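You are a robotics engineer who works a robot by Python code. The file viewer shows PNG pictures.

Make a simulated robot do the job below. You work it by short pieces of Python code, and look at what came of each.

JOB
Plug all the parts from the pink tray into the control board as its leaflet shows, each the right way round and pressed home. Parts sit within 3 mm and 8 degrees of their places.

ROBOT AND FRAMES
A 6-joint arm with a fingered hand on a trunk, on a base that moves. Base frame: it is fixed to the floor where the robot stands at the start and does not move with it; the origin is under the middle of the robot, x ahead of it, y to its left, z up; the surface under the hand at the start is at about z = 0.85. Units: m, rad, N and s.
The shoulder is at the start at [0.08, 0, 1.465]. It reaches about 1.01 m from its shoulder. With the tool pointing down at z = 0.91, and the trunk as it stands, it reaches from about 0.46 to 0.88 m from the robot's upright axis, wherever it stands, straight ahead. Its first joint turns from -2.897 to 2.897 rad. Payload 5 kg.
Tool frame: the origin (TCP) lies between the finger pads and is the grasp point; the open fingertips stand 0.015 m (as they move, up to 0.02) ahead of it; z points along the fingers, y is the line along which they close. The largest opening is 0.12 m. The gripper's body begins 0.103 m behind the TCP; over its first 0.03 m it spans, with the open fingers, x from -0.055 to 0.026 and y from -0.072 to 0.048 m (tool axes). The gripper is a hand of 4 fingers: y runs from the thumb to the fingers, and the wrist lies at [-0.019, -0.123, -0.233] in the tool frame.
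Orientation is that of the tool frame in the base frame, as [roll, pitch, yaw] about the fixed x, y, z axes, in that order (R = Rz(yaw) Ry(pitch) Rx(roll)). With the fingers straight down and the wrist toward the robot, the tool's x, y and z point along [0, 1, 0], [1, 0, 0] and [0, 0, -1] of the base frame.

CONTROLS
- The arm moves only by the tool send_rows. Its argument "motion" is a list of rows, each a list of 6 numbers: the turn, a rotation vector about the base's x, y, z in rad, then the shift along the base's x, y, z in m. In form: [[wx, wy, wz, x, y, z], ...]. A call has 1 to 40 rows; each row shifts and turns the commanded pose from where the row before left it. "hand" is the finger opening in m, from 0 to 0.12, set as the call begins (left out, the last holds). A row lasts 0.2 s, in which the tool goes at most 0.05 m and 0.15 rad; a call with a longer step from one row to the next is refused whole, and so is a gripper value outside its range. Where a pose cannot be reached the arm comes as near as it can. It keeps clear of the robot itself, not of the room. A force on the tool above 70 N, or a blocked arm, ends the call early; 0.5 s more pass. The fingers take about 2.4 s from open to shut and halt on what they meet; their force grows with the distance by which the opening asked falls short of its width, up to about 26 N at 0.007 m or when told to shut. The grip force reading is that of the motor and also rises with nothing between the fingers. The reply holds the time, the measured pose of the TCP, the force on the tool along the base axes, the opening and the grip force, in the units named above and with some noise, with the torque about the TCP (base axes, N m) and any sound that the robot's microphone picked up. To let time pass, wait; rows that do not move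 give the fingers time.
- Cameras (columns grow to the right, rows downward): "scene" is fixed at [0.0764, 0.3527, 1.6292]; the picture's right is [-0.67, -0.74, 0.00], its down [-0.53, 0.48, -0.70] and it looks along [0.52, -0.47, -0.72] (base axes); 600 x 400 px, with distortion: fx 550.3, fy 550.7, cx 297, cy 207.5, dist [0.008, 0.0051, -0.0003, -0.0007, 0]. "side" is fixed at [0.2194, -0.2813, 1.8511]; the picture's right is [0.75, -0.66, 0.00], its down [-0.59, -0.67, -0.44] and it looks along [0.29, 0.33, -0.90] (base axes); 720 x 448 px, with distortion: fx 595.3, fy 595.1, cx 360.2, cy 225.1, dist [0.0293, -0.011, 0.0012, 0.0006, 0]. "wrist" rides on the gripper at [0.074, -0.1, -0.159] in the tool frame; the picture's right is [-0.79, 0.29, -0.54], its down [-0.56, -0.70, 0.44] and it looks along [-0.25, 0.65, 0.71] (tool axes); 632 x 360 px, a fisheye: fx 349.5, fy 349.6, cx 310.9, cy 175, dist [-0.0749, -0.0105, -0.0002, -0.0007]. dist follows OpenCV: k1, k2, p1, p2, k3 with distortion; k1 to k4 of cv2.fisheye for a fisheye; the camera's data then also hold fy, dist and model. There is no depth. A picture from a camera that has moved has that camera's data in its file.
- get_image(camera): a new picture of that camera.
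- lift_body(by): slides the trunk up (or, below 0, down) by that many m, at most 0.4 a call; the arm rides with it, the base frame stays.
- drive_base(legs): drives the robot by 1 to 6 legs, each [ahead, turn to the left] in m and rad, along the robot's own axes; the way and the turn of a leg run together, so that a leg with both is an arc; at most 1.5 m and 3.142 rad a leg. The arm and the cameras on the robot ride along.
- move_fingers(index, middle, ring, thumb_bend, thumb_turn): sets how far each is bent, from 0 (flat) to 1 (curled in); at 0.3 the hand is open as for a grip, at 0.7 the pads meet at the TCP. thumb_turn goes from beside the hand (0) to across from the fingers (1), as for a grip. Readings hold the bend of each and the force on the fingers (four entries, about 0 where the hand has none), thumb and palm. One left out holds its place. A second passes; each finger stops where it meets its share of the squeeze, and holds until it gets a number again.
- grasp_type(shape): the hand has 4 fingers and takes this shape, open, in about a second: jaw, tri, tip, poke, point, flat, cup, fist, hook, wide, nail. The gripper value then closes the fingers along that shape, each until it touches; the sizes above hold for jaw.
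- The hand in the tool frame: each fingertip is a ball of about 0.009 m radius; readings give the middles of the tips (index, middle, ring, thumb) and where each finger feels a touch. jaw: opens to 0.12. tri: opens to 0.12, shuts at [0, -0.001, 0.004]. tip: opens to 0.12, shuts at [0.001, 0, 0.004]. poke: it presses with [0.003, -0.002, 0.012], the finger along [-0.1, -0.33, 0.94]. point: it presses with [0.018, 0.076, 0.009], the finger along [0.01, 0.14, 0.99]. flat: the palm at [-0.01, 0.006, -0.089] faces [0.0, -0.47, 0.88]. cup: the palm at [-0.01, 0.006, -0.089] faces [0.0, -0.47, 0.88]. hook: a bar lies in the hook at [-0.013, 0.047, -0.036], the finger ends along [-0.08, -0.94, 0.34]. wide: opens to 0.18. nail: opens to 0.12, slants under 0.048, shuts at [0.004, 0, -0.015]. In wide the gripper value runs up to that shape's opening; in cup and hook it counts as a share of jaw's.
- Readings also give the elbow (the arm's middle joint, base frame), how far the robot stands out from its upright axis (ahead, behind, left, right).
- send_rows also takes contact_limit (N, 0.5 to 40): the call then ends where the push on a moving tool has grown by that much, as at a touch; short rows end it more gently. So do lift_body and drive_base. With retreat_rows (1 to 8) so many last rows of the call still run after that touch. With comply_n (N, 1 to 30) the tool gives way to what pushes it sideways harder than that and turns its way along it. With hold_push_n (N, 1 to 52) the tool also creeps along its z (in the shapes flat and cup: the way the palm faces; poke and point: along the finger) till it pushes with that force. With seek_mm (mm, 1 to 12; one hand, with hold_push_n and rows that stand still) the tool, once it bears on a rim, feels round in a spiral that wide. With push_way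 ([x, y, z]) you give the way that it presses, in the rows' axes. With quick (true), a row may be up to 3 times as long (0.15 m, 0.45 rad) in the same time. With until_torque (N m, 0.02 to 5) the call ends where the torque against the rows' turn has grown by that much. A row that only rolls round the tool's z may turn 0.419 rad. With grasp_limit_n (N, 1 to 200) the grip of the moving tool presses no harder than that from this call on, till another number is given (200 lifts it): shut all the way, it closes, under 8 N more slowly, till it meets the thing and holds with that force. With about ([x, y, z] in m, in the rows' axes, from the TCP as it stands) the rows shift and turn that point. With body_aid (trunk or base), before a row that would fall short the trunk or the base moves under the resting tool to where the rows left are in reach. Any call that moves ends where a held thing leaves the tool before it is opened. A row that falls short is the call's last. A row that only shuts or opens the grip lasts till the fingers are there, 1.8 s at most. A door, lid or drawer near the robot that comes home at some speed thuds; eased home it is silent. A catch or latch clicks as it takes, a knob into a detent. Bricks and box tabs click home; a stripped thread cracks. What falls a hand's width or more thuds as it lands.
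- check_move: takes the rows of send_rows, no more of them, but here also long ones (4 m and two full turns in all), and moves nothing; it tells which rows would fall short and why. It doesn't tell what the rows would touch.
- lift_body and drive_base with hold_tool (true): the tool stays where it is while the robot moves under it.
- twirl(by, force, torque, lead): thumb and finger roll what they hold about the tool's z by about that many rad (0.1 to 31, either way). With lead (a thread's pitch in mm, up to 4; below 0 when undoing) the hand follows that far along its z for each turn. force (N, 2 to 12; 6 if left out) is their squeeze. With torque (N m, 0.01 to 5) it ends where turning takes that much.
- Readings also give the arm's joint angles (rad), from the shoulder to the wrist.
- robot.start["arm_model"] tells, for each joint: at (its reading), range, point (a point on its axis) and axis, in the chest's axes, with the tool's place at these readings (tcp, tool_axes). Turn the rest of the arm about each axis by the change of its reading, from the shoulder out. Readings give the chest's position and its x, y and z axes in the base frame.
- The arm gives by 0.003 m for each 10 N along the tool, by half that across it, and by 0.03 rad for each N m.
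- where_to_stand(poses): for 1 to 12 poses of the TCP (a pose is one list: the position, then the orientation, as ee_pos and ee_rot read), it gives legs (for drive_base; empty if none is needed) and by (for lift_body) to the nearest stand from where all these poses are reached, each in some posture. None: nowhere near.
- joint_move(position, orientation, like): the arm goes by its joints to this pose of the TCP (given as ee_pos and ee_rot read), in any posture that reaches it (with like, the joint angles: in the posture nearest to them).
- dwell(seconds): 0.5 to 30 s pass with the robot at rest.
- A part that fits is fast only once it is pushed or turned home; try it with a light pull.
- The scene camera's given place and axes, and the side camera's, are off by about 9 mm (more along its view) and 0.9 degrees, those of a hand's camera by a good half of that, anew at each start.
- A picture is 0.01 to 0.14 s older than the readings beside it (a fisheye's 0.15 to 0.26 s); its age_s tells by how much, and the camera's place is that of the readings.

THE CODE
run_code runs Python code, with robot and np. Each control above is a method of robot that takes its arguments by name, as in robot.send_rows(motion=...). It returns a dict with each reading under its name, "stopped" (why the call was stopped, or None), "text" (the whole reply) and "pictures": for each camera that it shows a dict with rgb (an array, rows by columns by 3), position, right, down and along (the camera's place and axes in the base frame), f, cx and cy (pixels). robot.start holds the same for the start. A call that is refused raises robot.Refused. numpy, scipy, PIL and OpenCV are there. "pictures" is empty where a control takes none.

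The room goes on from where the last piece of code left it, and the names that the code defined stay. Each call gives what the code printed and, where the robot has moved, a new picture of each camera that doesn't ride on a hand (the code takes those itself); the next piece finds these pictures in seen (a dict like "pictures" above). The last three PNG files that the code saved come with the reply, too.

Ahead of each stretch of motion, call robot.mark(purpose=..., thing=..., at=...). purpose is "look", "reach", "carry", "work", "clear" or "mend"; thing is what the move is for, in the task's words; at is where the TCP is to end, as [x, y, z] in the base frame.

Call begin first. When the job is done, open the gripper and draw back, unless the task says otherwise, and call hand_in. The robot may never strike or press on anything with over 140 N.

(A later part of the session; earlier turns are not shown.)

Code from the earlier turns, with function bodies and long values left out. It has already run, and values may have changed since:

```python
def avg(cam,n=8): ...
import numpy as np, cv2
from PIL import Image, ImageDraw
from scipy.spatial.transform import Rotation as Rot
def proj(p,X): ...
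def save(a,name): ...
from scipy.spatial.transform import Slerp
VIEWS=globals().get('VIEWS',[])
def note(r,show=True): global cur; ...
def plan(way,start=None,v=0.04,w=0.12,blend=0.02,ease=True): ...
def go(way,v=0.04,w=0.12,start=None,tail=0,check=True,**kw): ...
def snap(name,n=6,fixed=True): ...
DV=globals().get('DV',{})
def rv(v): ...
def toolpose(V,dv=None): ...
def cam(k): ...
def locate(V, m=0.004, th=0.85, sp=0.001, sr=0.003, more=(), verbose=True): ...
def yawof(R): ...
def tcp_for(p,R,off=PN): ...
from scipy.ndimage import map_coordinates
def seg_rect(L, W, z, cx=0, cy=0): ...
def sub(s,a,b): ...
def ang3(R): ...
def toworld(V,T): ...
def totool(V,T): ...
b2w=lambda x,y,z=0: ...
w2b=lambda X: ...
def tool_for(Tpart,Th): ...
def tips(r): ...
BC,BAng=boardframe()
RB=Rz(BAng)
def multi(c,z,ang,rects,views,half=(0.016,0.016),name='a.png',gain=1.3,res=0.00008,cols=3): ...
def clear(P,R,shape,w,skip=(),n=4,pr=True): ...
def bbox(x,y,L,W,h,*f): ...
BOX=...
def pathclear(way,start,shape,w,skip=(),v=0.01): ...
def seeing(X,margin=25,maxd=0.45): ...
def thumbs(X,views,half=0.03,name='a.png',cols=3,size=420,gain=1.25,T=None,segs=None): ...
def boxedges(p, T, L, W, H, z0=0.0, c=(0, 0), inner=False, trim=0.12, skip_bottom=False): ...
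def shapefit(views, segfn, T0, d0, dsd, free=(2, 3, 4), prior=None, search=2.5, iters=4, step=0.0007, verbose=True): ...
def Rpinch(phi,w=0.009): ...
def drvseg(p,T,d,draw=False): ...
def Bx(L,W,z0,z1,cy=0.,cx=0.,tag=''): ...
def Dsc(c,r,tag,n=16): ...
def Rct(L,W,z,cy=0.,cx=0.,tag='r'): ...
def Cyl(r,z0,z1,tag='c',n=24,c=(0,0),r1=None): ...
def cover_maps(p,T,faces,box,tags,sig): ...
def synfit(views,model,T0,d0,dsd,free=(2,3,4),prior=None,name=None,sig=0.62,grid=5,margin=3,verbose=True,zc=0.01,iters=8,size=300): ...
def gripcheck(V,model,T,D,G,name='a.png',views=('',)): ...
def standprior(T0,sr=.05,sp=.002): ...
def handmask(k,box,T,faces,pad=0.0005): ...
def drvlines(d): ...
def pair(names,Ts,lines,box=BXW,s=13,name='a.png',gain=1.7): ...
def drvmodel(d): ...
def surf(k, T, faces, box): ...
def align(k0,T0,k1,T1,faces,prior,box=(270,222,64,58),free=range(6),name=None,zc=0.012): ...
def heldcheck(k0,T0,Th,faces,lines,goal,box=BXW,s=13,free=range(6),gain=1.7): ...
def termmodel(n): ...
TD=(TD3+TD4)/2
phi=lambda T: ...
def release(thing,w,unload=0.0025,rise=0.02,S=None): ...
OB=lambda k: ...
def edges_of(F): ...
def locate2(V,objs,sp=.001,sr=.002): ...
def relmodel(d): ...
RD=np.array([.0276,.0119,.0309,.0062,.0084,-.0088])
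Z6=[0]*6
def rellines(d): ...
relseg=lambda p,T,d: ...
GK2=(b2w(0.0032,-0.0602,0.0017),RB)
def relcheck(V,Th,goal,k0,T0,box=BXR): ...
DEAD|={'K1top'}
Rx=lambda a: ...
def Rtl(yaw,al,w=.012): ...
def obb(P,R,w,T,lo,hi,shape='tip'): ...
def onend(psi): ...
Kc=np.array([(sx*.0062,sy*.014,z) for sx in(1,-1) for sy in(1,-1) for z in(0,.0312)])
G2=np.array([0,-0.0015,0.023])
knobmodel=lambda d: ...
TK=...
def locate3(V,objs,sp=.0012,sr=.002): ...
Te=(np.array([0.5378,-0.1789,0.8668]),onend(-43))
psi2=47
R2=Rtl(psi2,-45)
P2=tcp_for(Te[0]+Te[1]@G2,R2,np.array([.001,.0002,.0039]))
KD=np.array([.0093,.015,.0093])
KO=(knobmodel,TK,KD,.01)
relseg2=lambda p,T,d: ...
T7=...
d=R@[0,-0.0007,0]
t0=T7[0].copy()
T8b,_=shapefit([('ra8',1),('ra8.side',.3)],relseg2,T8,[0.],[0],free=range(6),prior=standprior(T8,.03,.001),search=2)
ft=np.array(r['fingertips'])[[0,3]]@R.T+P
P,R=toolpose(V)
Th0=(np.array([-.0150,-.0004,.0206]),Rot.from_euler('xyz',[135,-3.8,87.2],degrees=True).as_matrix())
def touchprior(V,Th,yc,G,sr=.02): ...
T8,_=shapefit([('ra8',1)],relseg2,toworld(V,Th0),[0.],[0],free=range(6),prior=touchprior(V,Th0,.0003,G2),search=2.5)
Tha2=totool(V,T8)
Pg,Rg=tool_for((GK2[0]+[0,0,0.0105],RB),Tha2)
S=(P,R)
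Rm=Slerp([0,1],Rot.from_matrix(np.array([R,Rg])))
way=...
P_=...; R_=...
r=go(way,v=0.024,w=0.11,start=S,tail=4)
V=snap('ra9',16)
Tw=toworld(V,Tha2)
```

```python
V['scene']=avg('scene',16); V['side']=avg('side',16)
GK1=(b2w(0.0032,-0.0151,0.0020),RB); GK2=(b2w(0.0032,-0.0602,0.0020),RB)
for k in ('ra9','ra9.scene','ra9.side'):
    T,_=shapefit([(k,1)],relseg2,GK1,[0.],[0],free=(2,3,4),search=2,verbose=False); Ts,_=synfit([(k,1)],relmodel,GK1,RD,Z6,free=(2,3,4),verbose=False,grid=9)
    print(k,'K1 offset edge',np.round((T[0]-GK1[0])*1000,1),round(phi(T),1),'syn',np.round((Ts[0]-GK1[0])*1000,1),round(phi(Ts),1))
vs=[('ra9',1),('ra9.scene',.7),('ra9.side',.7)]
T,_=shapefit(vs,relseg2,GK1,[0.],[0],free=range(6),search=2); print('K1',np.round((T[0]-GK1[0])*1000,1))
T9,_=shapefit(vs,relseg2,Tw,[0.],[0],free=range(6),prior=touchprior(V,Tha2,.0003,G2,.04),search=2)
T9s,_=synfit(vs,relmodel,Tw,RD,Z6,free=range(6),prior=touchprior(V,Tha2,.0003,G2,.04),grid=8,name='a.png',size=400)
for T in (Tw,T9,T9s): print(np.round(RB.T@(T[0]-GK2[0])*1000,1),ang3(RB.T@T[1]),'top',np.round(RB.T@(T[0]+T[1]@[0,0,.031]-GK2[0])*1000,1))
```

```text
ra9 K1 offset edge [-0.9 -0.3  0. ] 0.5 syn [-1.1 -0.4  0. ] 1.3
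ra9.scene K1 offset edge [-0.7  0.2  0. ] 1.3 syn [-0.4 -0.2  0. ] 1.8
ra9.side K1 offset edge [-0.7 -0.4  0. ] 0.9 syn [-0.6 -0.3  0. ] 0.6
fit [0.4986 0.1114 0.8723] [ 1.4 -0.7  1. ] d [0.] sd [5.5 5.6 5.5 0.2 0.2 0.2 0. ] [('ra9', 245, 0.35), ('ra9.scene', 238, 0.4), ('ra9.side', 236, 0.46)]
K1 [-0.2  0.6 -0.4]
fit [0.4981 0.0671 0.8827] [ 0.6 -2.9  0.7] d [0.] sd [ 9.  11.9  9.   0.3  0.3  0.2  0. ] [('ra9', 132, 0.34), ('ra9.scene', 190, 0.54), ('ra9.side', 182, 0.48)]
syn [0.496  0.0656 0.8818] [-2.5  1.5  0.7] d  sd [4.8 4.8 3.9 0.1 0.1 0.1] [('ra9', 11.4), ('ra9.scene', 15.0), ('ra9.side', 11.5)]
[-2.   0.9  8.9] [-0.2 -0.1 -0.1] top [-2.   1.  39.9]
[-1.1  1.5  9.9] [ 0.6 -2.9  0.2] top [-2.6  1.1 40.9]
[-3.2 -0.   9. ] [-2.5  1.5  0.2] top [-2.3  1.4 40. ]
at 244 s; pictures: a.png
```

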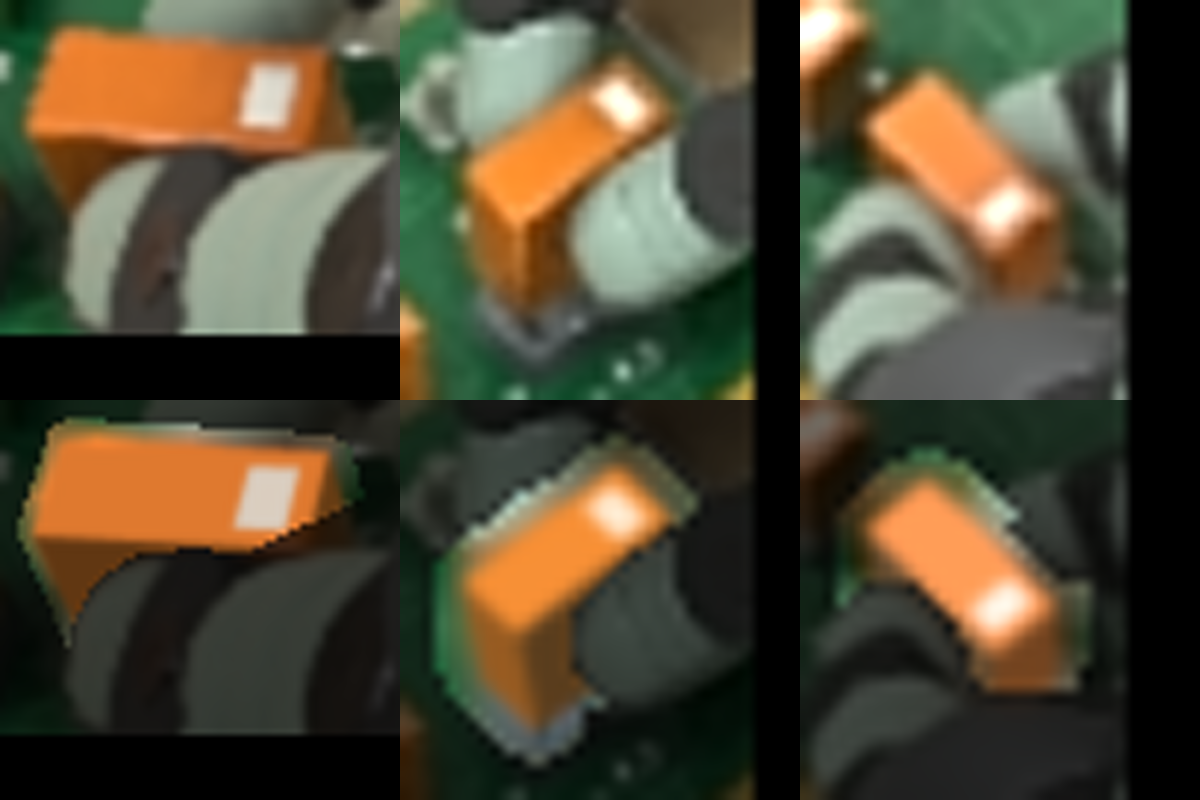

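```python
rows=[[0,0,0,0.0017,-0.0009,-0.0008],[0.]*6]+[[0,0,0,0,0,-0.001]]*10+[[0.]*6]*3
r=note(robot.send_rows(motion=rows,contact_limit=4)); tips(r)
def look3(name):
    global V
    V=snap(name,14); V['scene']=avg('scene',12); V['side']=avg('side',12); locate(V); Tw=toworld(V,Tha2); vs=[(name,1),(name+'.scene',.7),(name+'.side',.7)]
    T9,_=shapefit(vs,relseg2,Tw,[0.],[0],free=range(6),prior=touchprior(V,Tha2,.0003,G2,.02),search=2)
    for T in (Tw,T9): print(np.round(RB.T@(T[0]-GK2[0])*1000,1),ang3(RB.T@T[1]),'top',np.round(RB.T@(T[0]+T[1]@[0,0,.031]-GK2[0])*1000,1))
    thumbs(GK2[0]+[0,0,.018],[name,name+'.scene',name+'.side'],0.032,'a.png',T=GK2,segs=edges_of(relmodel(RD)),cols=3,size=440,gain=1.2); a=np.array(Image.open('a.png'))
    thumbs(GK2[0]+[0,0,.018],[name,name+'.scene',name+'.side'],0.032,'a.png',cols=3,size=440,gain=1.2); save(np.vstack([np.array(Image.open('a.png')),a]),'a.png')
look3('ra10')
```

```text
t 247.2 stop stopped in row 12: the force on the tool changed by as much as was asked; the commanded pose now lies on the row's line, as far along as the tool got pos [0.5, 0.0604, 0.9029] rot [3.103, -0.783, 1.517] F [0.3, 0.0, 0.8] M [-0.02, -0.01, 0.0] open 0.0106 grip 7.6 ff [6.3, 0.1, 0.0, 0.0, 6.0, 0.0]
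   tips [0.0019, 0.0125, 0.005] [0.0014, -0.0141, 0.0028] touch [[0.0021, 0.0057, 0.0039], None, None, [0.0007, -0.0059, 0.0034]] mean None heard None
ra10 marks 12 / 12 rms 0.24 pos [0.4995 0.0617 0.9016] yaw -4.62 | vis-ee [-0.5  1.3 -1.3] [ 0.4 -3.1  0.4] | vis-cam [-0.2  0.5 -2.2  0.4  0.7  0.7]
fit [0.5003 0.0661 0.8774] [-0.2 -1.7 -0.3] d [0.] sd [ 8.1 10.4  8.2  0.3  0.2  0.2  0. ] [('ra10', 127, 0.31), ('ra10.scene', 197, 0.46), ('ra10.side', 182, 0.44)]
[0.9 0.1 3.2] [-0.3 -0.1 -0.1] top [ 0.8  0.2 34.2]
[1.1 0.5 4.6] [-0.2 -1.7 -0.8] top [ 0.2  0.6 35.6]
at 247 s; pictures: scene, side, a.png
```

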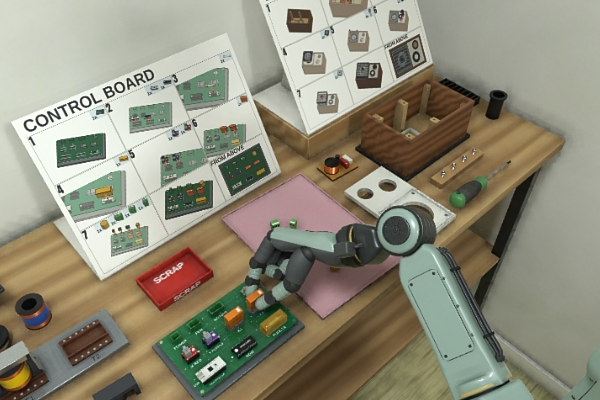

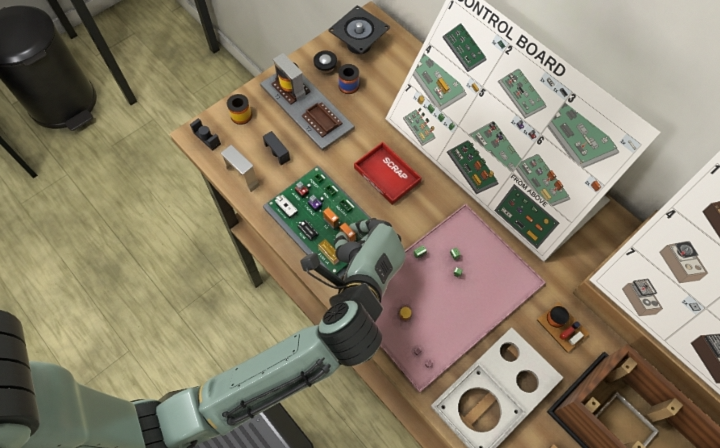

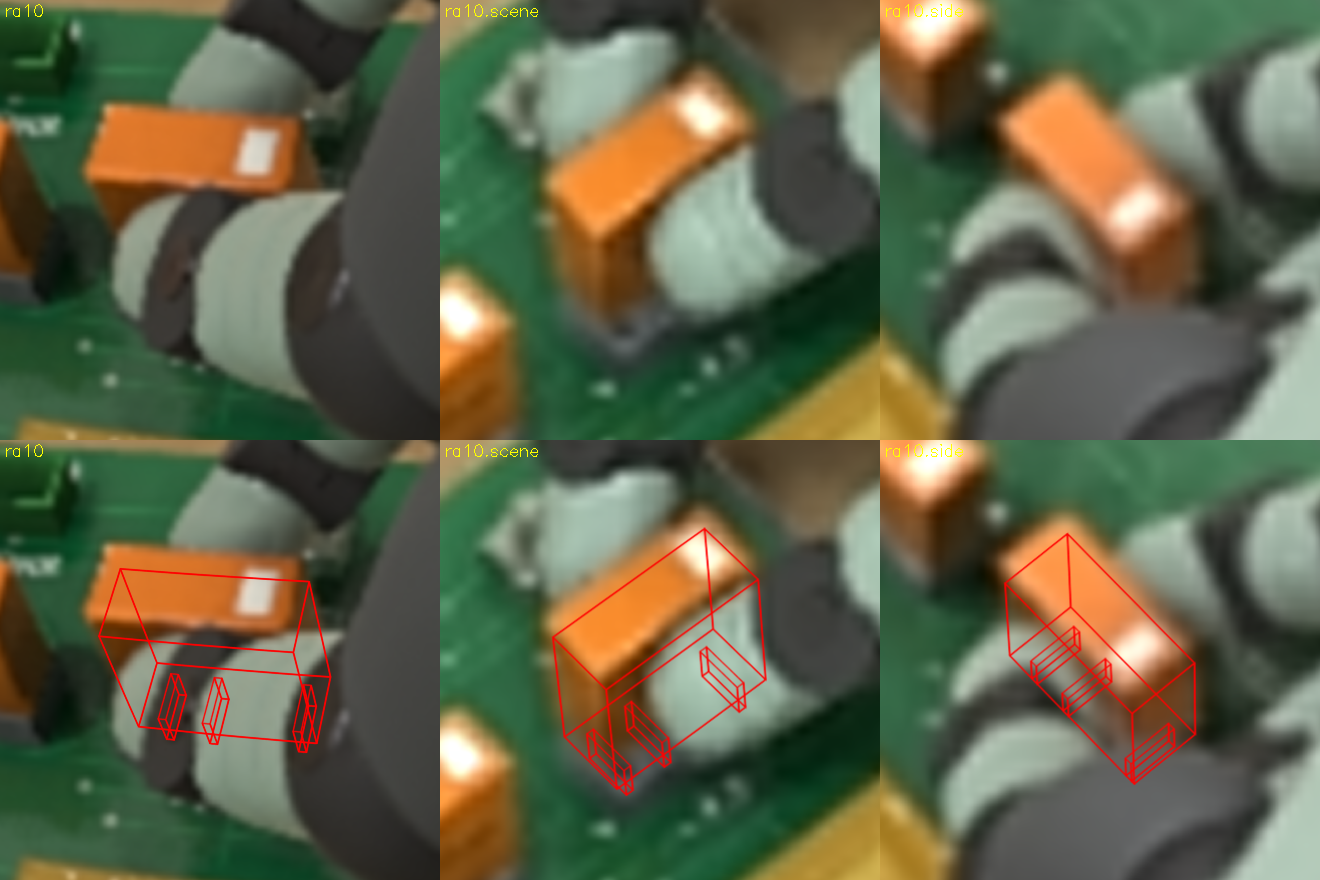

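```python
robot.mark(purpose='work',thing='relay',at=[float(x) for x in toolpose(V)[0]-[0.0008,0,0.0043]])
r=note(robot.send_rows(motion=[[0,0,0,-0.0008,-0.0002,0]]+[[0,0,0,0,0,-0.001]]*8+[[0.]*6]*2,hand=0.0,grasp_limit_n=15,contact_limit=14)); tips(r)
look3('ra11')
```

```text
t 249.6 stop None pos [0.4998, 0.06, 0.9016] rot [3.1, -0.792, 1.519] F [-1.6, -0.6, 12.4] M [0.04, 0.02, 0.02] open 0.0105 grip 14.5 ff [14.2, 0.0, 0.0, 0.0, 15.4, 0.0]
   tips [0.0031, 0.012, 0.0047] [0.0013, -0.0131, 0.0028] touch [[0.0038, 0.0063, 0.004], None, None, [0.0022, -0.0065, 0.0026]] mean [-2.07, -0.59, 12.88] heard None
ra11 marks 11 / 11 rms 0.22 pos [0.4988 0.0606 0.8994] yaw -4.56 | vis-ee [-1.   0.6 -2.2] [-2.7 -1.7  1.8] | vis-cam [-2.  -0.7  0.1  0.1  0.3 -0.2]
fit [0.4994 0.0661 0.8767] [ 1.2 -1.1  1. ] d [0.] sd [ 8.  10.1  8.2  0.3  0.2  0.2  0. ] [('ra11', 145, 0.39), ('ra11.scene', 199, 0.54), ('ra11.side', 194, 0.47)]
[ 0.2 -0.9  1.1] [ 0.1 -0.2 -0. ] top [ 0.1 -1.  32.1]
[0.2 0.4 4. ] [ 1.2 -1.1  0.4] top [-0.4 -0.3 34.9]
at 250 s; pictures: scene, side, a.png
```

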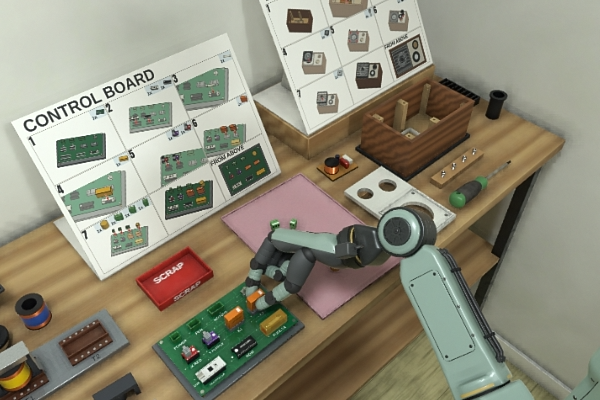

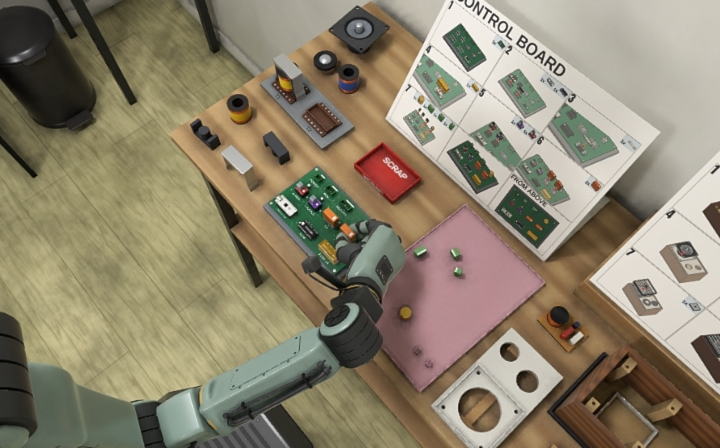

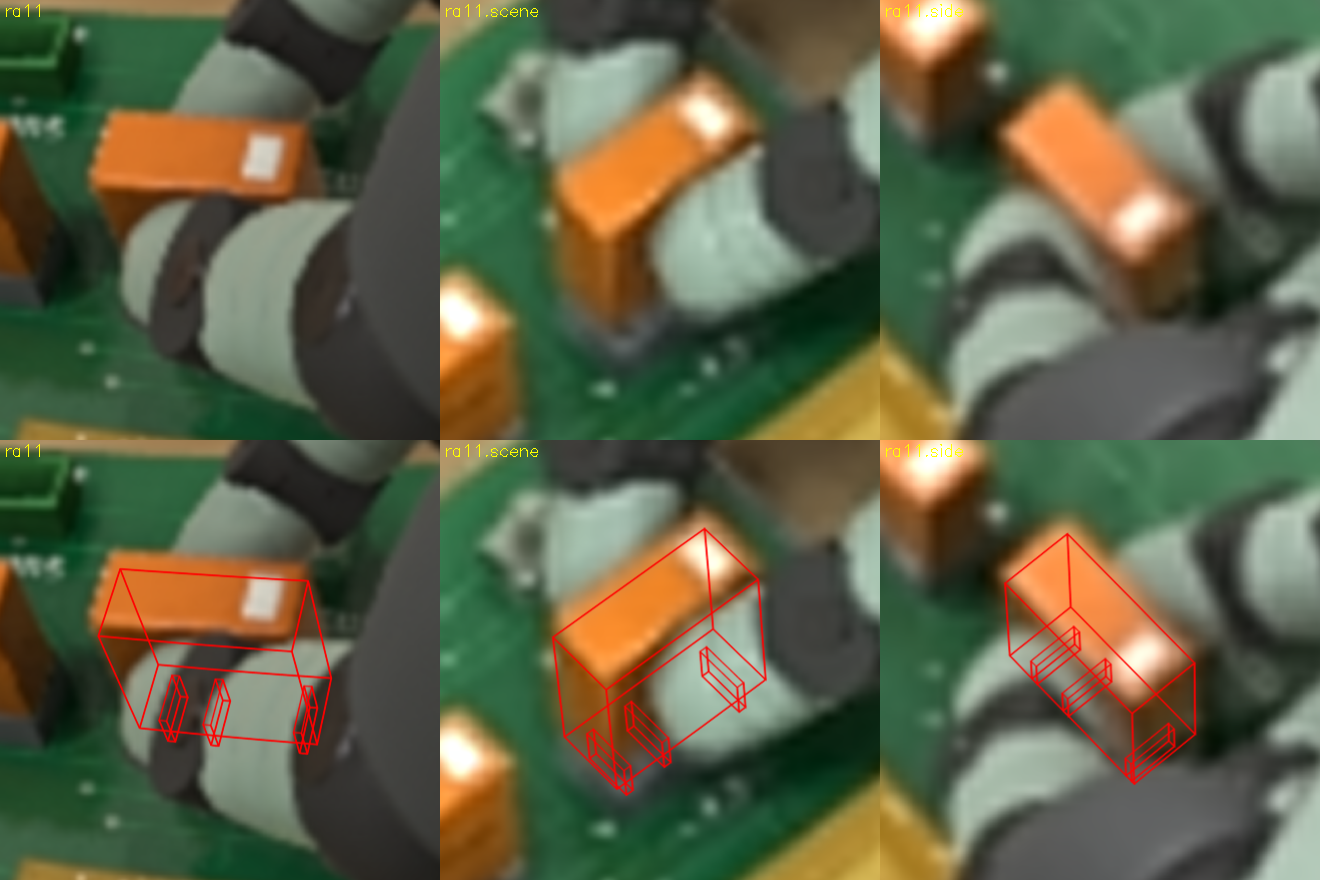

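```python
r=note(robot.send_rows(motion=[[0.]*6]*4,hold_push_n=13,seek_mm=2,push_way=[0,0,-1])); tips(r); print([l for l in r['text'].split('\n') if 'since' in l])
look3('ra12')
```

```text
t 259.6 stop stopped in row 4: it sank and bears again, or is held from two sides; the commanded pose is now the measured one pos [0.5015, 0.0596, 0.8971] rot [3.104, -0.797, 1.53] F [0.3, 1.6, 4.5] M [0.05, 0.02, 0.0] open 0.0098 grip 14.7 ff [13.2, 0.1, 0.1, 0.0, 13.8, 0.0]
   tips [0.0019, 0.0114, 0.0037] [0.0013, -0.0145, 0.002] touch [[0.002, 0.0067, 0.005], None, None, [0.002, -0.0064, 0.0037]] mean [-0.5, 0.15, 6.31] heard snap
['the tool went since the first touch: [0.001, -0.0008, -0.0028]']
ra12 marks 10 / 11 rms 0.13 pos [0.4997 0.06   0.896 ] yaw -3.92 | vis-ee [-1.8  0.4 -1.1] [-3.9 -2.1 -0.9] | vis-cam [-1.3  0.  -1.  -0.3 -0.4 -0.2]
fit [0.4993 0.0665 0.8732] [3.2 1.  1.4] d [0.] sd [ 7.7 10.   8.3  0.3  0.2  0.2  0. ] [('ra12', 141, 0.43), ('ra12.scene', 182, 0.55), ('ra12.side', 178, 0.41)]
[ 1.  -1.3 -2.4] [ 0.3 -0.   0.6] top [ 1.  -1.5 28.6]
[0.1 0.8 0.5] [3.2 1.  0.9] top [ 0.7 -0.9 31.4]
at 260 s; pictures: scene, side, a.png
```

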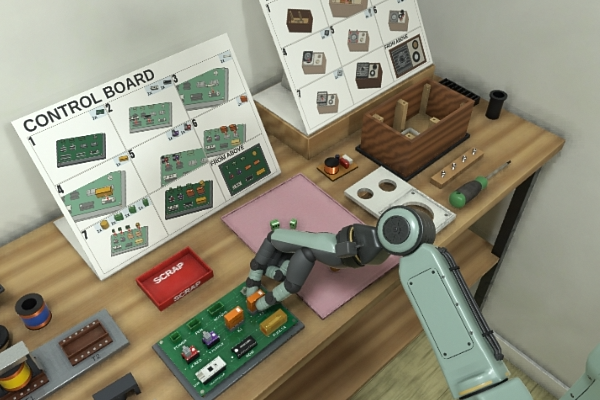

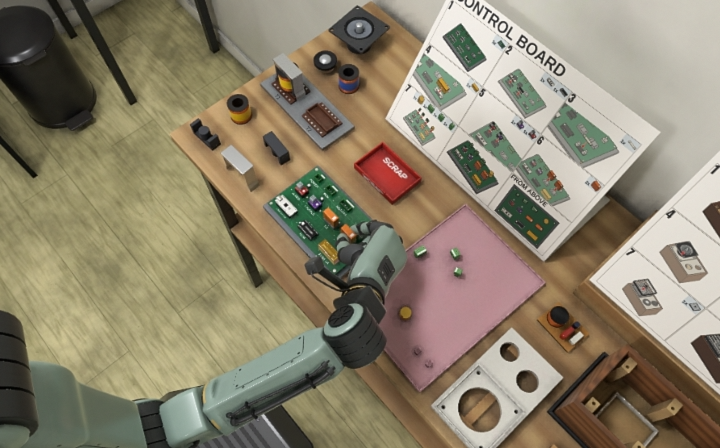

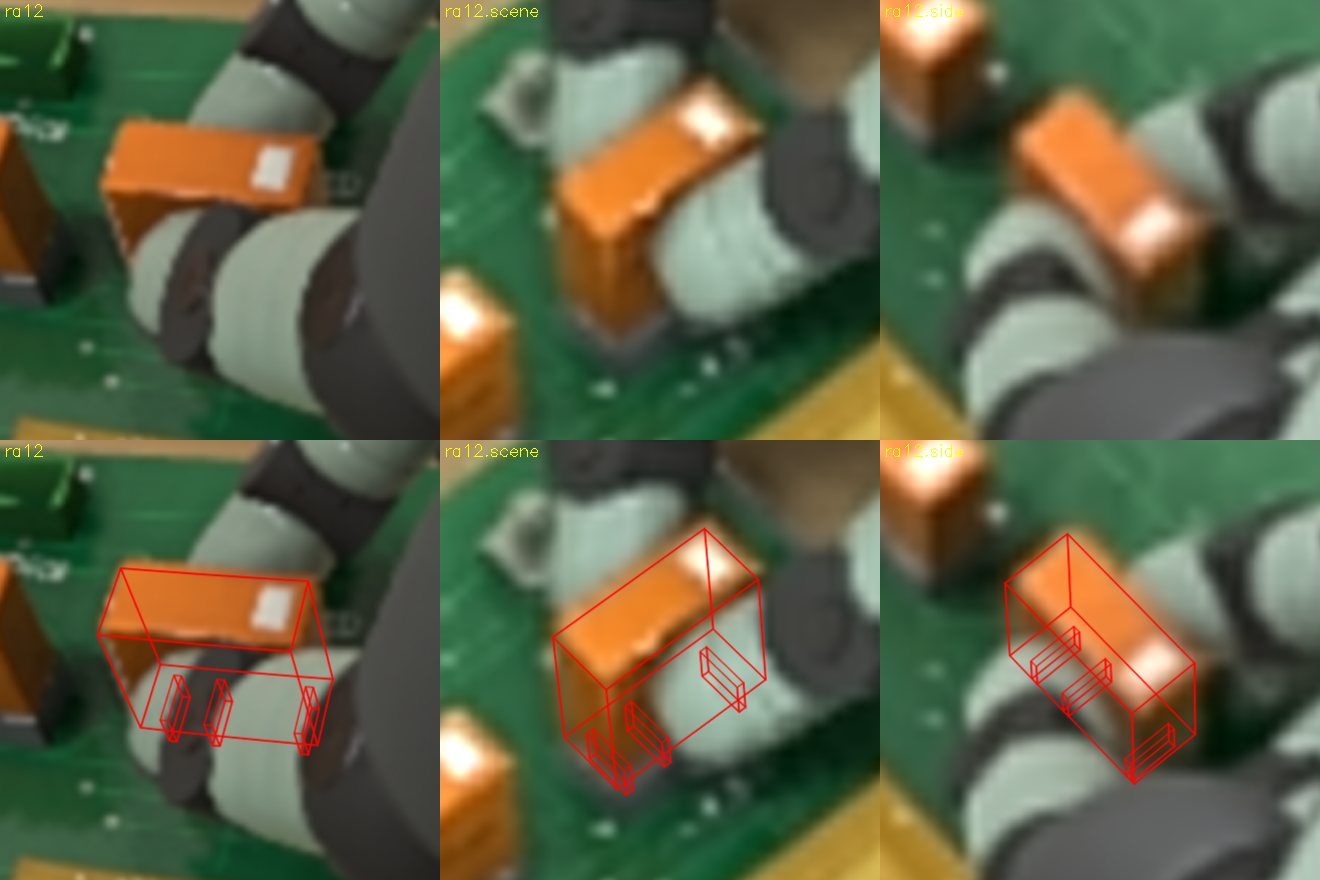

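```python
BOX['s_K2']=bbox(0.0032,-0.0602,0.029,0.0135,0.0335); DEAD|={'K2top'}
XS=b2w(0.042,-0.065,0.01); print([s[:2] for s in seeing(XS,16,0.3)])
for y in (.070,.035,-.008): print([s[:2] for s in seeing(b2w(.044,y,.008),16,0.28)])
thumbs(XS,['air1','rb1','rb2','cov1','cov3','in2b'],0.016,'a.png',gain=1.3)
multi(b2w(0.044,0.030),BC[2]+0.010,np.degrees(BAng),[(0.012,0.010,0,0.040),(0.017,0.010,0,0.005),(0.022,0.010,0,-0.038)],['air1','cov4','fuse7','ra9'],half=(0.0135,0.06),name='b.png',res=0.0001,gain=1.7,cols=1)
```

```text
[('in2', 0.288), ('in2b', 0.287), ('mcu_up', 0.27), ('mcu_t5', 0.264), ('nail29', 0.288), ('fuse1', 0.294), ('cov1', 0.208), ('cov2', 0.2), ('cov3', 0.215), ('rb1', 0.186), ('rb2', 0.167), ('rb3', 0.167)]
[('b1', 0.248), ('b2', 0.247), ('b3', 0.241), ('b4', 0.24), ('b5', 0.24), ('b6', 0.239), ('b7', 0.239), ('b8', 0.239), ('b9', 0.24), ('b10', 0.241), ('b15', 0.26), ('rom5', 0.237), ('rom6', 0.231), ('rom7', 0.231), ('fuse6', 0.248), ('fuse7', 0.242), ('cov4', 0.256), ('cov5', 0.243), ('cov6', 0.243), ('pur4', 0.238), ('pur5', 0.231), ('pur6', 0.231), ('rb4', 0.237), ('rb5', 0.235), ('rb6', 0.234), ('rb7', 0.231)]
[('b1', 0.251), ('b15', 0.265), ('rom5', 0.24), ('rom6', 0.235), ('rom7', 0.235), ('fuse6', 0.242), ('fuse7', 0.236), ('cov4', 0.251), ('cov5', 0.237), ('cov6', 0.237), ('rb4', 0.239), ('rb5', 0.237), ('rb6', 0.236), ('rb7', 0.233)]
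[('b1', 0.261), ('fuse6', 0.242), ('fuse7', 0.237), ('cov1', 0.251), ('cov3', 0.256), ('cov4', 0.251), ('cov5', 0.237), ('cov6', 0.237), ('air1', 0.277), ('ra9', 0.268), ('ra10', 0.263), ('ra11', 0.262), ('ra12', 0.26)]
at 260 s; pictures: a.png, b.png
```

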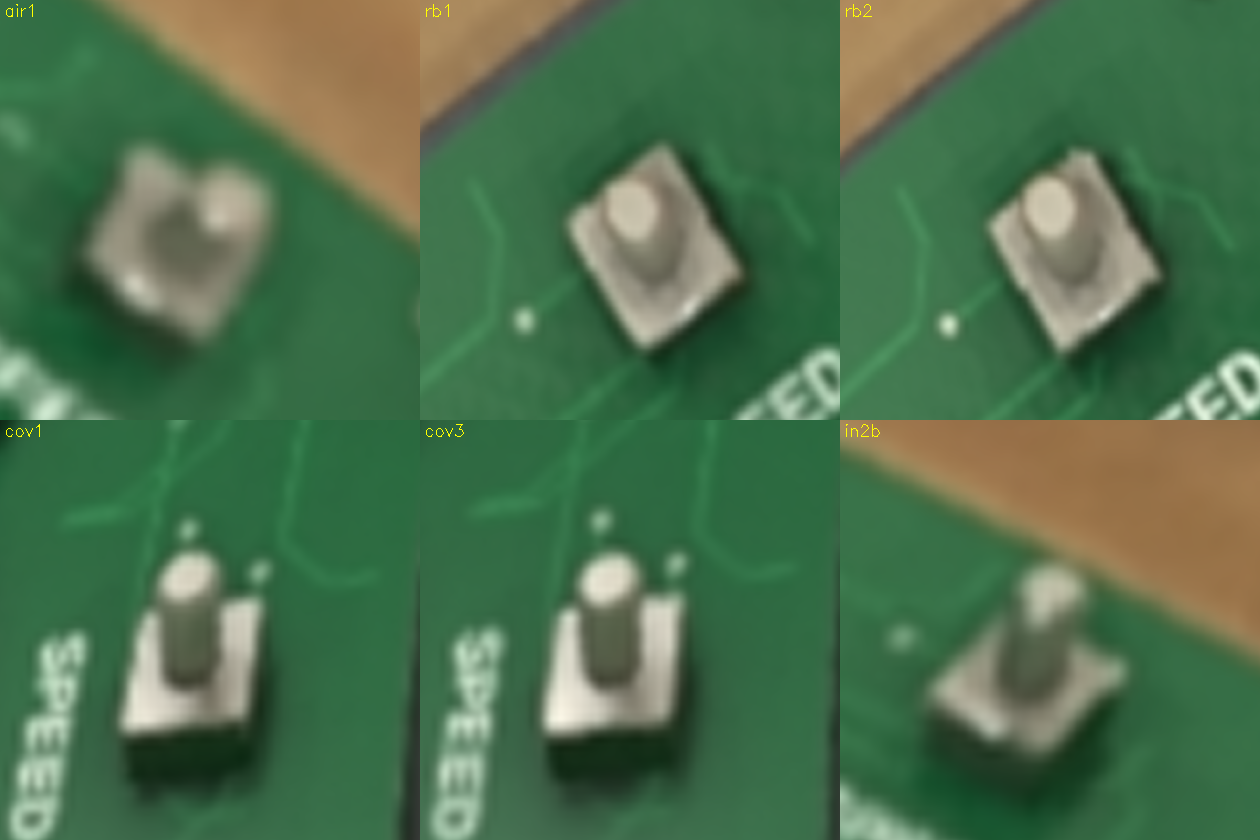

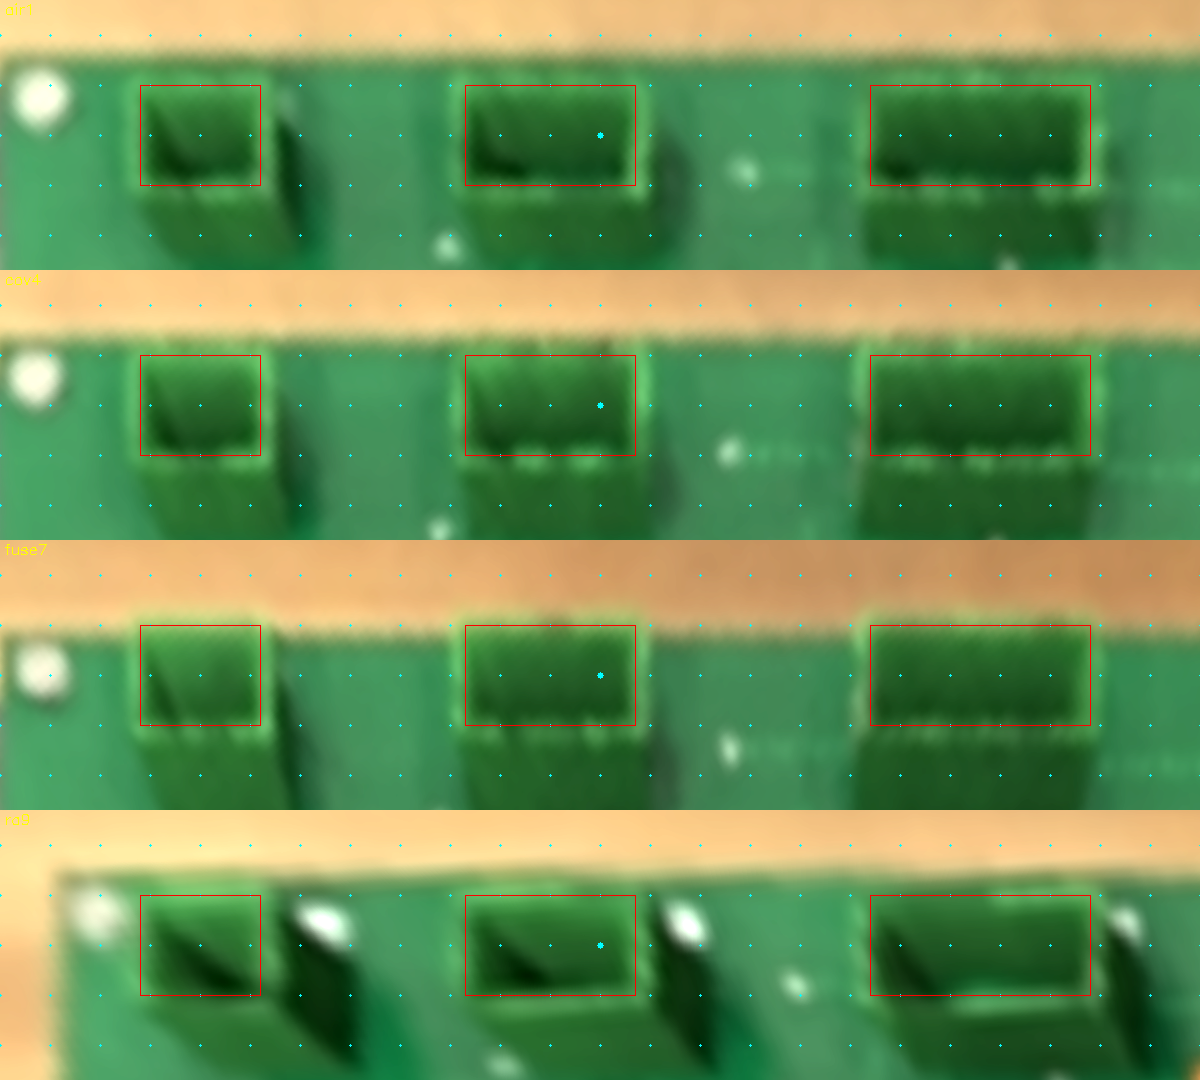

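```python
potmodel=lambda d: Bx(d[0],d[1],0,d[2],tag='b')+Cyl(d[3],d[2],d[4],n=16)
TP=(b2w(0.042,-0.065,0),RB)
vs=[(k,1) for k in ('air1','rb1','rb2','cov1','cov3','in2b','mcu_t5','nail29')]
TP,PD=synfit(vs,potmodel,TP,[.010,.011,.006,.0026,.017],[.002,.002,.002,.0005,.003],free=(3,4),iters=16,grid=9,name='a.png'); print(w2b(TP[0]))
def hdrmodel(n):
    def m(d):
        dL,W,H,t=d; L=n*.00508+dL; F=Bx(L,W,0,H,tag='o')[:4]+Rct(L,W,H,tag='rim')+Rct(L-2*t,W-2*t,H,tag='in'); return F
    return m
def hdrseg(n): return lambda p,T,d: [sub(s,.1,.9) for s in seg_rect(n*.00508+d[0],d[1],d[2])+seg_rect(n*.00508+d[0]-2*d[3],d[1]-2*d[3],d[2])]
# rims are bright thin lines: find their middle lines in top views at several heights
def rimfit(n,y0,views):
    best=[]
    def score(x):
        cx,cy,H,L,W=x; s=0
        for k in views:
            p=cam(k); g=p.setdefault('_g',None)
            if g is None: im=p['f32'][...,1]; g=cv2.GaussianBlur(im,(0,0),.5)-cv2.GaussianBlur(im,(0,0),2); RIMG.setdefault(k,g)
            g=RIMG[k]; Q=np.concatenate([np.linspace(*sub(sg,.15,.85),12) for sg in seg_rect(L,W,H,cx,cy)]); u=proj(p,Q@RB.T+BC); s+=np.clip(map_coordinates(g,[u[:,1],u[:,0]],order=1),-8,15).mean()
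        return -s/len(views)
    from scipy.optimize import minimize
    o=minimize(lambda z:score(z/1000),[44,y0*1000,10,n*5.08+2.7,11],method='Nelder-Mead',options=dict(xatol=.02,fatol=.002,initial_simplex=np.array([44,y0*1000,10,n*5.08+2.7,11])+np.r_[np.zeros((1,5)),np.eye(5)*.5])); print(n,np.round(o.x,2),round(o.fun,1)); return o.x/1000
RIMG={}
HD={2:rimfit(2,.070,['air1','cov4','fuse7','b1','rom5','pur4','ra9']),3:rimfit(3,.035,['air1','cov4','fuse7','b1','rom5','rb4','ra9']),4:rimfit(4,-.008,['air1','cov4','fuse7','cov1','cov3','ra9','in2b'])}
thumbs(b2w(.044,-.008,.006),['cov1','cov3','ra9','ra1','rb7.scene','ra12.side'],0.022,'b.png',gain=1.8)
```

```text
syn [0.5369 0.0613 0.8708] [0.  0.  0.5] d [12.1 10.2  6.1  2.7 13.3] sd [0. 0. 0. 0. 0. 0. 0.] [('air1', 13.1), ('rb1', 10.7), ('rb2', 11.7), ('cov1', 16.3), ('cov3', 17.8), ('in2b', 16.3), ('mcu_t5', 17.0), ('nail29', 17.5)]
[ 0.0409 -0.0649  0.    ]
2 [43.46 70.12 10.2  13.02 10.98] -8.8
3 [43.25 35.12 10.54 18.09 10.98] -8.6
4 [44.   -7.73  9.77 23.38 10.93] -9.3
at 260 s; pictures: a.png, b.png
```

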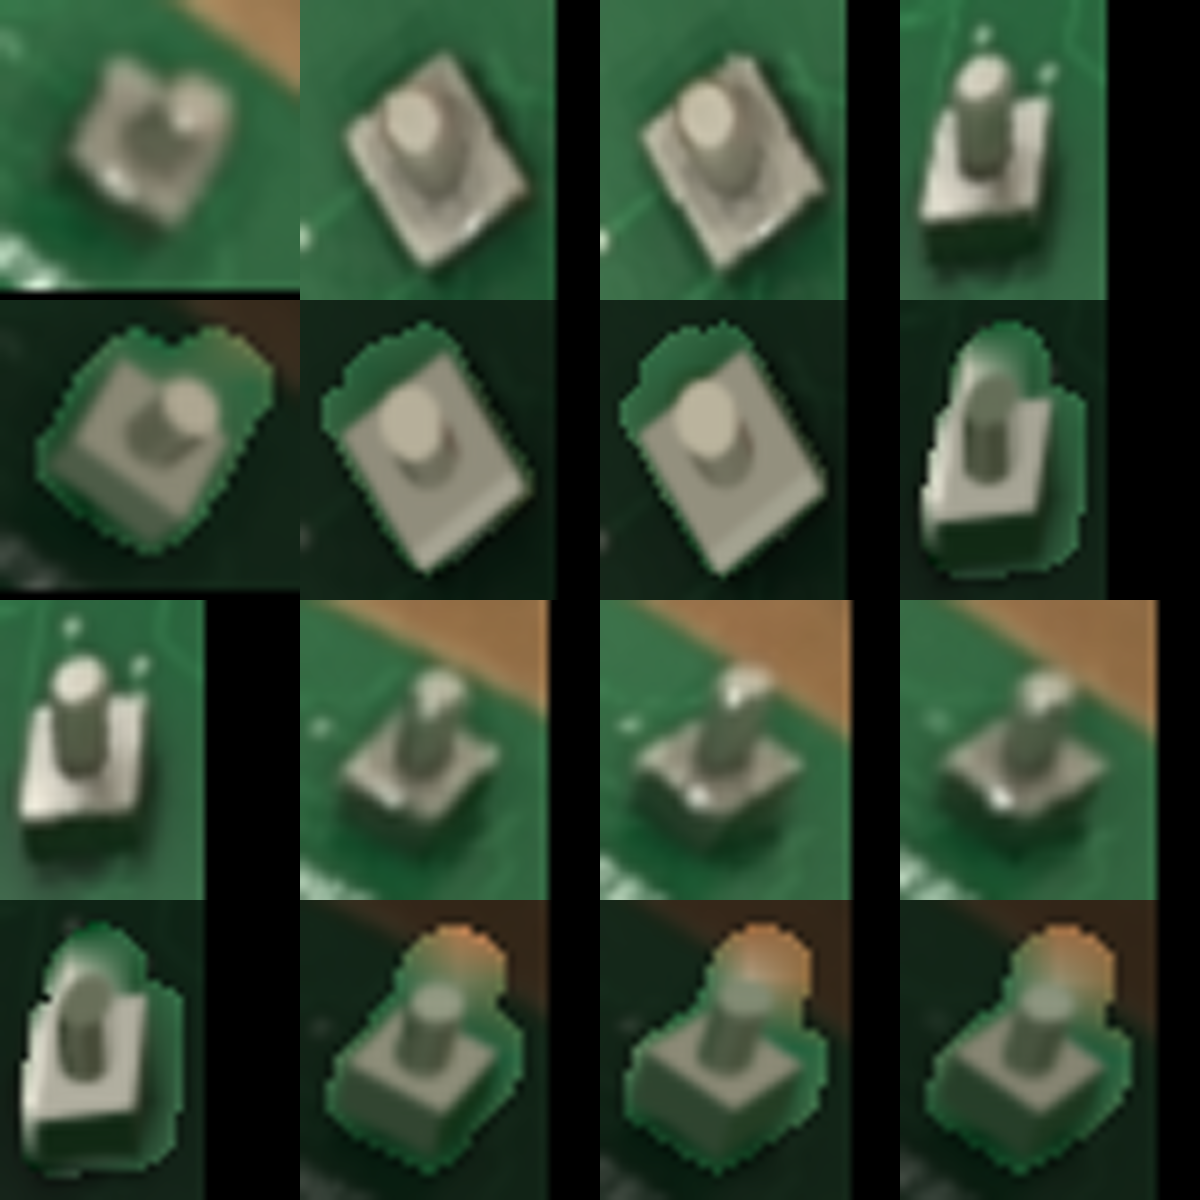

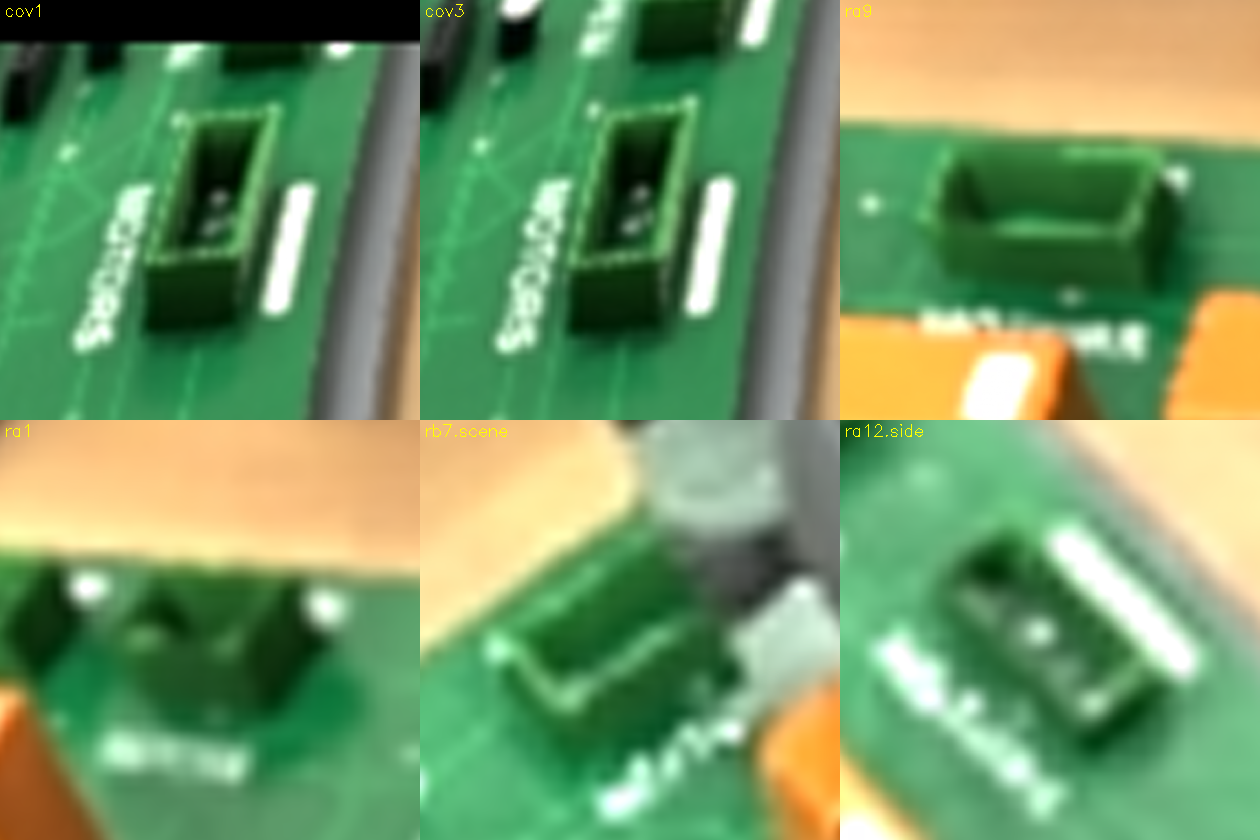

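```python
import inspect
for k,v in BOX.items(): print(k,np.round(v[:6],4),v[6:])
X=b2w(0.0415,-0.065,0.012)
print(seeing(X))
print(TK,KD,TD,HD)
print(cur['text'])
```

```text
floor [ 0.567  -0.116  -1.5     0.2     0.3     0.8525] ()
rimN [ 0.4182 -0.111  -1.5     0.2     0.002   0.8552] ()
rimL [ 0.57   -0.0155 -1.5     0.002   0.3     0.8552] ()
rimF [ 0.715  -0.12   -1.5     0.2     0.002   0.8552] ()
rimR [ 0.564  -0.2165 -1.5     0.002   0.3     0.8552] ()
knob [ 0.4858 -0.1022  0.      0.02    0.02    0.8672] ('c',)
t4 [   0.5822   -0.0364 -100.4149    0.0203    0.0115    0.8728] ()
t3 [  0.6264  -0.0795 163.2878   0.0152   0.0115   0.8728] ()
t2 [  0.6055  -0.1075 112.4371   0.0102   0.0115   0.8728] ()
board [0.4955 0.1258 0.5126 0.19   0.12   0.8708] ()
s_mcu [0.4549 0.1873 0.5126 0.0432 0.018  0.8834] ()
s_usb [0.4547 0.2055 0.5126 0.009  0.008  0.8864] ()
s_rom [0.4555 0.1255 0.5126 0.037  0.019  0.8805] ()
s_X [0.498  0.1959 0.5126 0.0215 0.0165 0.8835] ()
s_Y [0.4984 0.1579 0.5126 0.0215 0.0165 0.8835] ()
s_capX [0.5148 0.196  0.5126 0.005  0.005  0.8778] ('c',)
s_capY [0.5152 0.158  0.5126 0.005  0.005  0.8778] ('c',)
s_K1 [0.4988 0.1108 0.5126 0.029  0.0135 0.904 ] ()
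s_K2 [0.4992 0.0657 0.5126 0.029  0.0135 0.9043] ()
s_t2 [0.5388 0.1962 0.5126 0.0135 0.012  0.8808] ()
s_t3 [0.5391 0.1612 0.5126 0.0185 0.012  0.8808] ()
s_t4 [0.5395 0.1182 0.5126 0.0235 0.012  0.8808] ()
s_pot [0.538  0.0612 0.5126 0.012  0.012  0.8768] ()
s_shaft [0.538  0.0612 0.5126 0.006  0.006  0.8888] ('c',)
plate [ 0.48  -0.33  -1.5    0.19   0.16   0.873] ()
s_cover [0.456  0.0653 0.5126 0.042  0.0165 0.8888] ()
s_Yhs [0.4983 0.1619 0.5126 0.009  0.009  0.8943] ()
s_Xhs [0.498  0.1999 0.5126 0.009  0.009  0.8943] ()
crL [ 0.4567 -0.163  -2.      0.0068  0.0116  0.8635] ()
crLe [ 0.4569 -0.1588 -2.      0.002   0.008   0.8635] ()
crR [ 0.4557 -0.1892 -2.      0.0068  0.0116  0.8635] ()
crRe [ 0.4555 -0.1934 -2.      0.002   0.008   0.8635] ()
[('in1', 0.387, (87, 92)), ('in2', 0.286, (132, 46)), ('in2b', 0.285, (130, 47)), ('mcu_up', 0.268, (118, 30)), ('nail29', 0.286, (154, 31)), ('fuse1', 0.293, (41, 34)), ('cov1', 0.207, (39, 79)), ('cov2', 0.199, (38, 66)), ('cov3', 0.214, (43, 93)), ('rb1', 0.184, (42, 254)), ('rb2', 0.165, (34, 244)), ('rb3', 0.165, (36, 242)), ('ra1', 0.355, (115, 152)), ('ra2', 0.344, (105, 135)), ('ra3', 0.345, (105, 135))]
(array([ 0.485 , -0.1013,  0.8525]), array([[1., 0., 0.],
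       [0., 1., 0.],
       [0., 0., 1.]])) [0.0093 0.015  0.0093] [ 0.0115  0.0203  0.0061  0.0093 -0.0009 -0.0008 -0.002   0.0035  0.0029 -0.0028  0.0146] {2: array([0.0435, 0.0701, 0.0102, 0.013 , 0.011 ]), 3: array([0.0432, 0.0351, 0.0105, 0.0181, 0.011 ]), 4: array([ 0.044 , -0.0077,  0.0098,  0.0234,  0.0109])}
clock: 259.6
ee_pos: [0.5015, 0.0596, 0.8971]
ee_rot: [3.104, -0.797, 1.53]
contact_force: [0.3, 1.6, 4.5]
mean force: [-0.5, 0.15, 6.31]
moment: [0.05, 0.02, 0.0]
opening: 0.0098
grip_force: 14.7
shape: tip
bend: [0.68, 1.0, 1.0, 0.67, 1.0]
finger forces: [13.2, 0.1, 0.1, 0.0, 13.8, 0.0]
fingertips: [[0.0019, 0.0114, 0.0037], [-0.0106, -0.0032, -0.0699], [-0.0326, -0.0043, -0.0772], [0.0013, -0.0145, 0.002]]
touch: [[0.002, 0.0067, 0.005], -, -, [0.002, -0.0064, 0.0037]]
joint angles: [0.326, -0.054, 0.0, 1.995, 0.815, -1.346, 0.077]
elbow: [0.0526, -0.0054, 0.9574]
joints allow a turn about the tool's z of: [1.222, -1.745]
the tool went since the first touch: [0.001, -0.0008, -0.0028]
trunk travel left (down, up): [-0.645, 0.195]
robot x, y, heading: [-0.0457, -0.001, -0.002]
stands out: [0.593, 0.296, 0.338, 0.338]
chest position: [-0.0471, 0.0005, 1.367]
chest axes: [[1.0, 0.0003, 0.0004], [-0.0003, 1.0, -0.0002], [-0.0004, 0.0002, 1.0]]
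heard: snap
stopped in row 4: it sank and bears again, or is held from two sides; the commanded pose is now the measured one
at 260 s; pictures: none, as the robot has not moved
```

```python
X=b2w(0.0415,-0.065,0.010)
thumbs(X,['rb1','rb2','cov1','cov3','in2b','side'],half=0.018,name='a.png',cols=3,size=420)
print([V['name'] for V in VIEWS])
Image.fromarray(seen['side']['rgb']).save('b.png') if 'side' in seen else None
```

```text
['start', 'back', 'in1', 'in2', 'in2b', 'mcu_pre', 'mcu_grip', 'mcu_up', 'mcu_pre2', 'mcu_t2', 'mcu_t3', 'mcu_t4', 'mcu_t5', 'nail29', 'mcu_n1', 'mcu_n2', 'mcu_n3', 'mcu_n4', 'b1', 'b2', 'b3', 'b4', 'b5', 'b6', 'b7', 'b8', 'b9', 'b10', 'b11', 'b12', 'b13', 'b14', 'b15', 'rom1', 'rom2', 'rom3', 'rom4', 'rom5', 'rom6', 'rom7', 'fuse1', 'fuse2', 'fuse3', 'fuse4', 'fuse5', 'fuse6', 'fuse7', 'cov1', 'cov2', 'cov3', 'cov4', 'cov5', 'cov6', 'air1', 'pur1', 'pur2', 'pur3', 'pur4', 'pur5', 'pur6', 'red1', 'red2', 'red3', 'red4', 'red5', 'red6', 'rb1', 'rb2', 'rb3', 'rb4', 'rb5', 'rb6', 'rb7', 'ra1', 'ra2', 'ra3', 'ra4', 'ra5', 'ra6', 'ra7', 'ra8', 'ra9', 'ra10', 'ra11', 'ra12']
at 260 s; pictures: a.png, b.png
```

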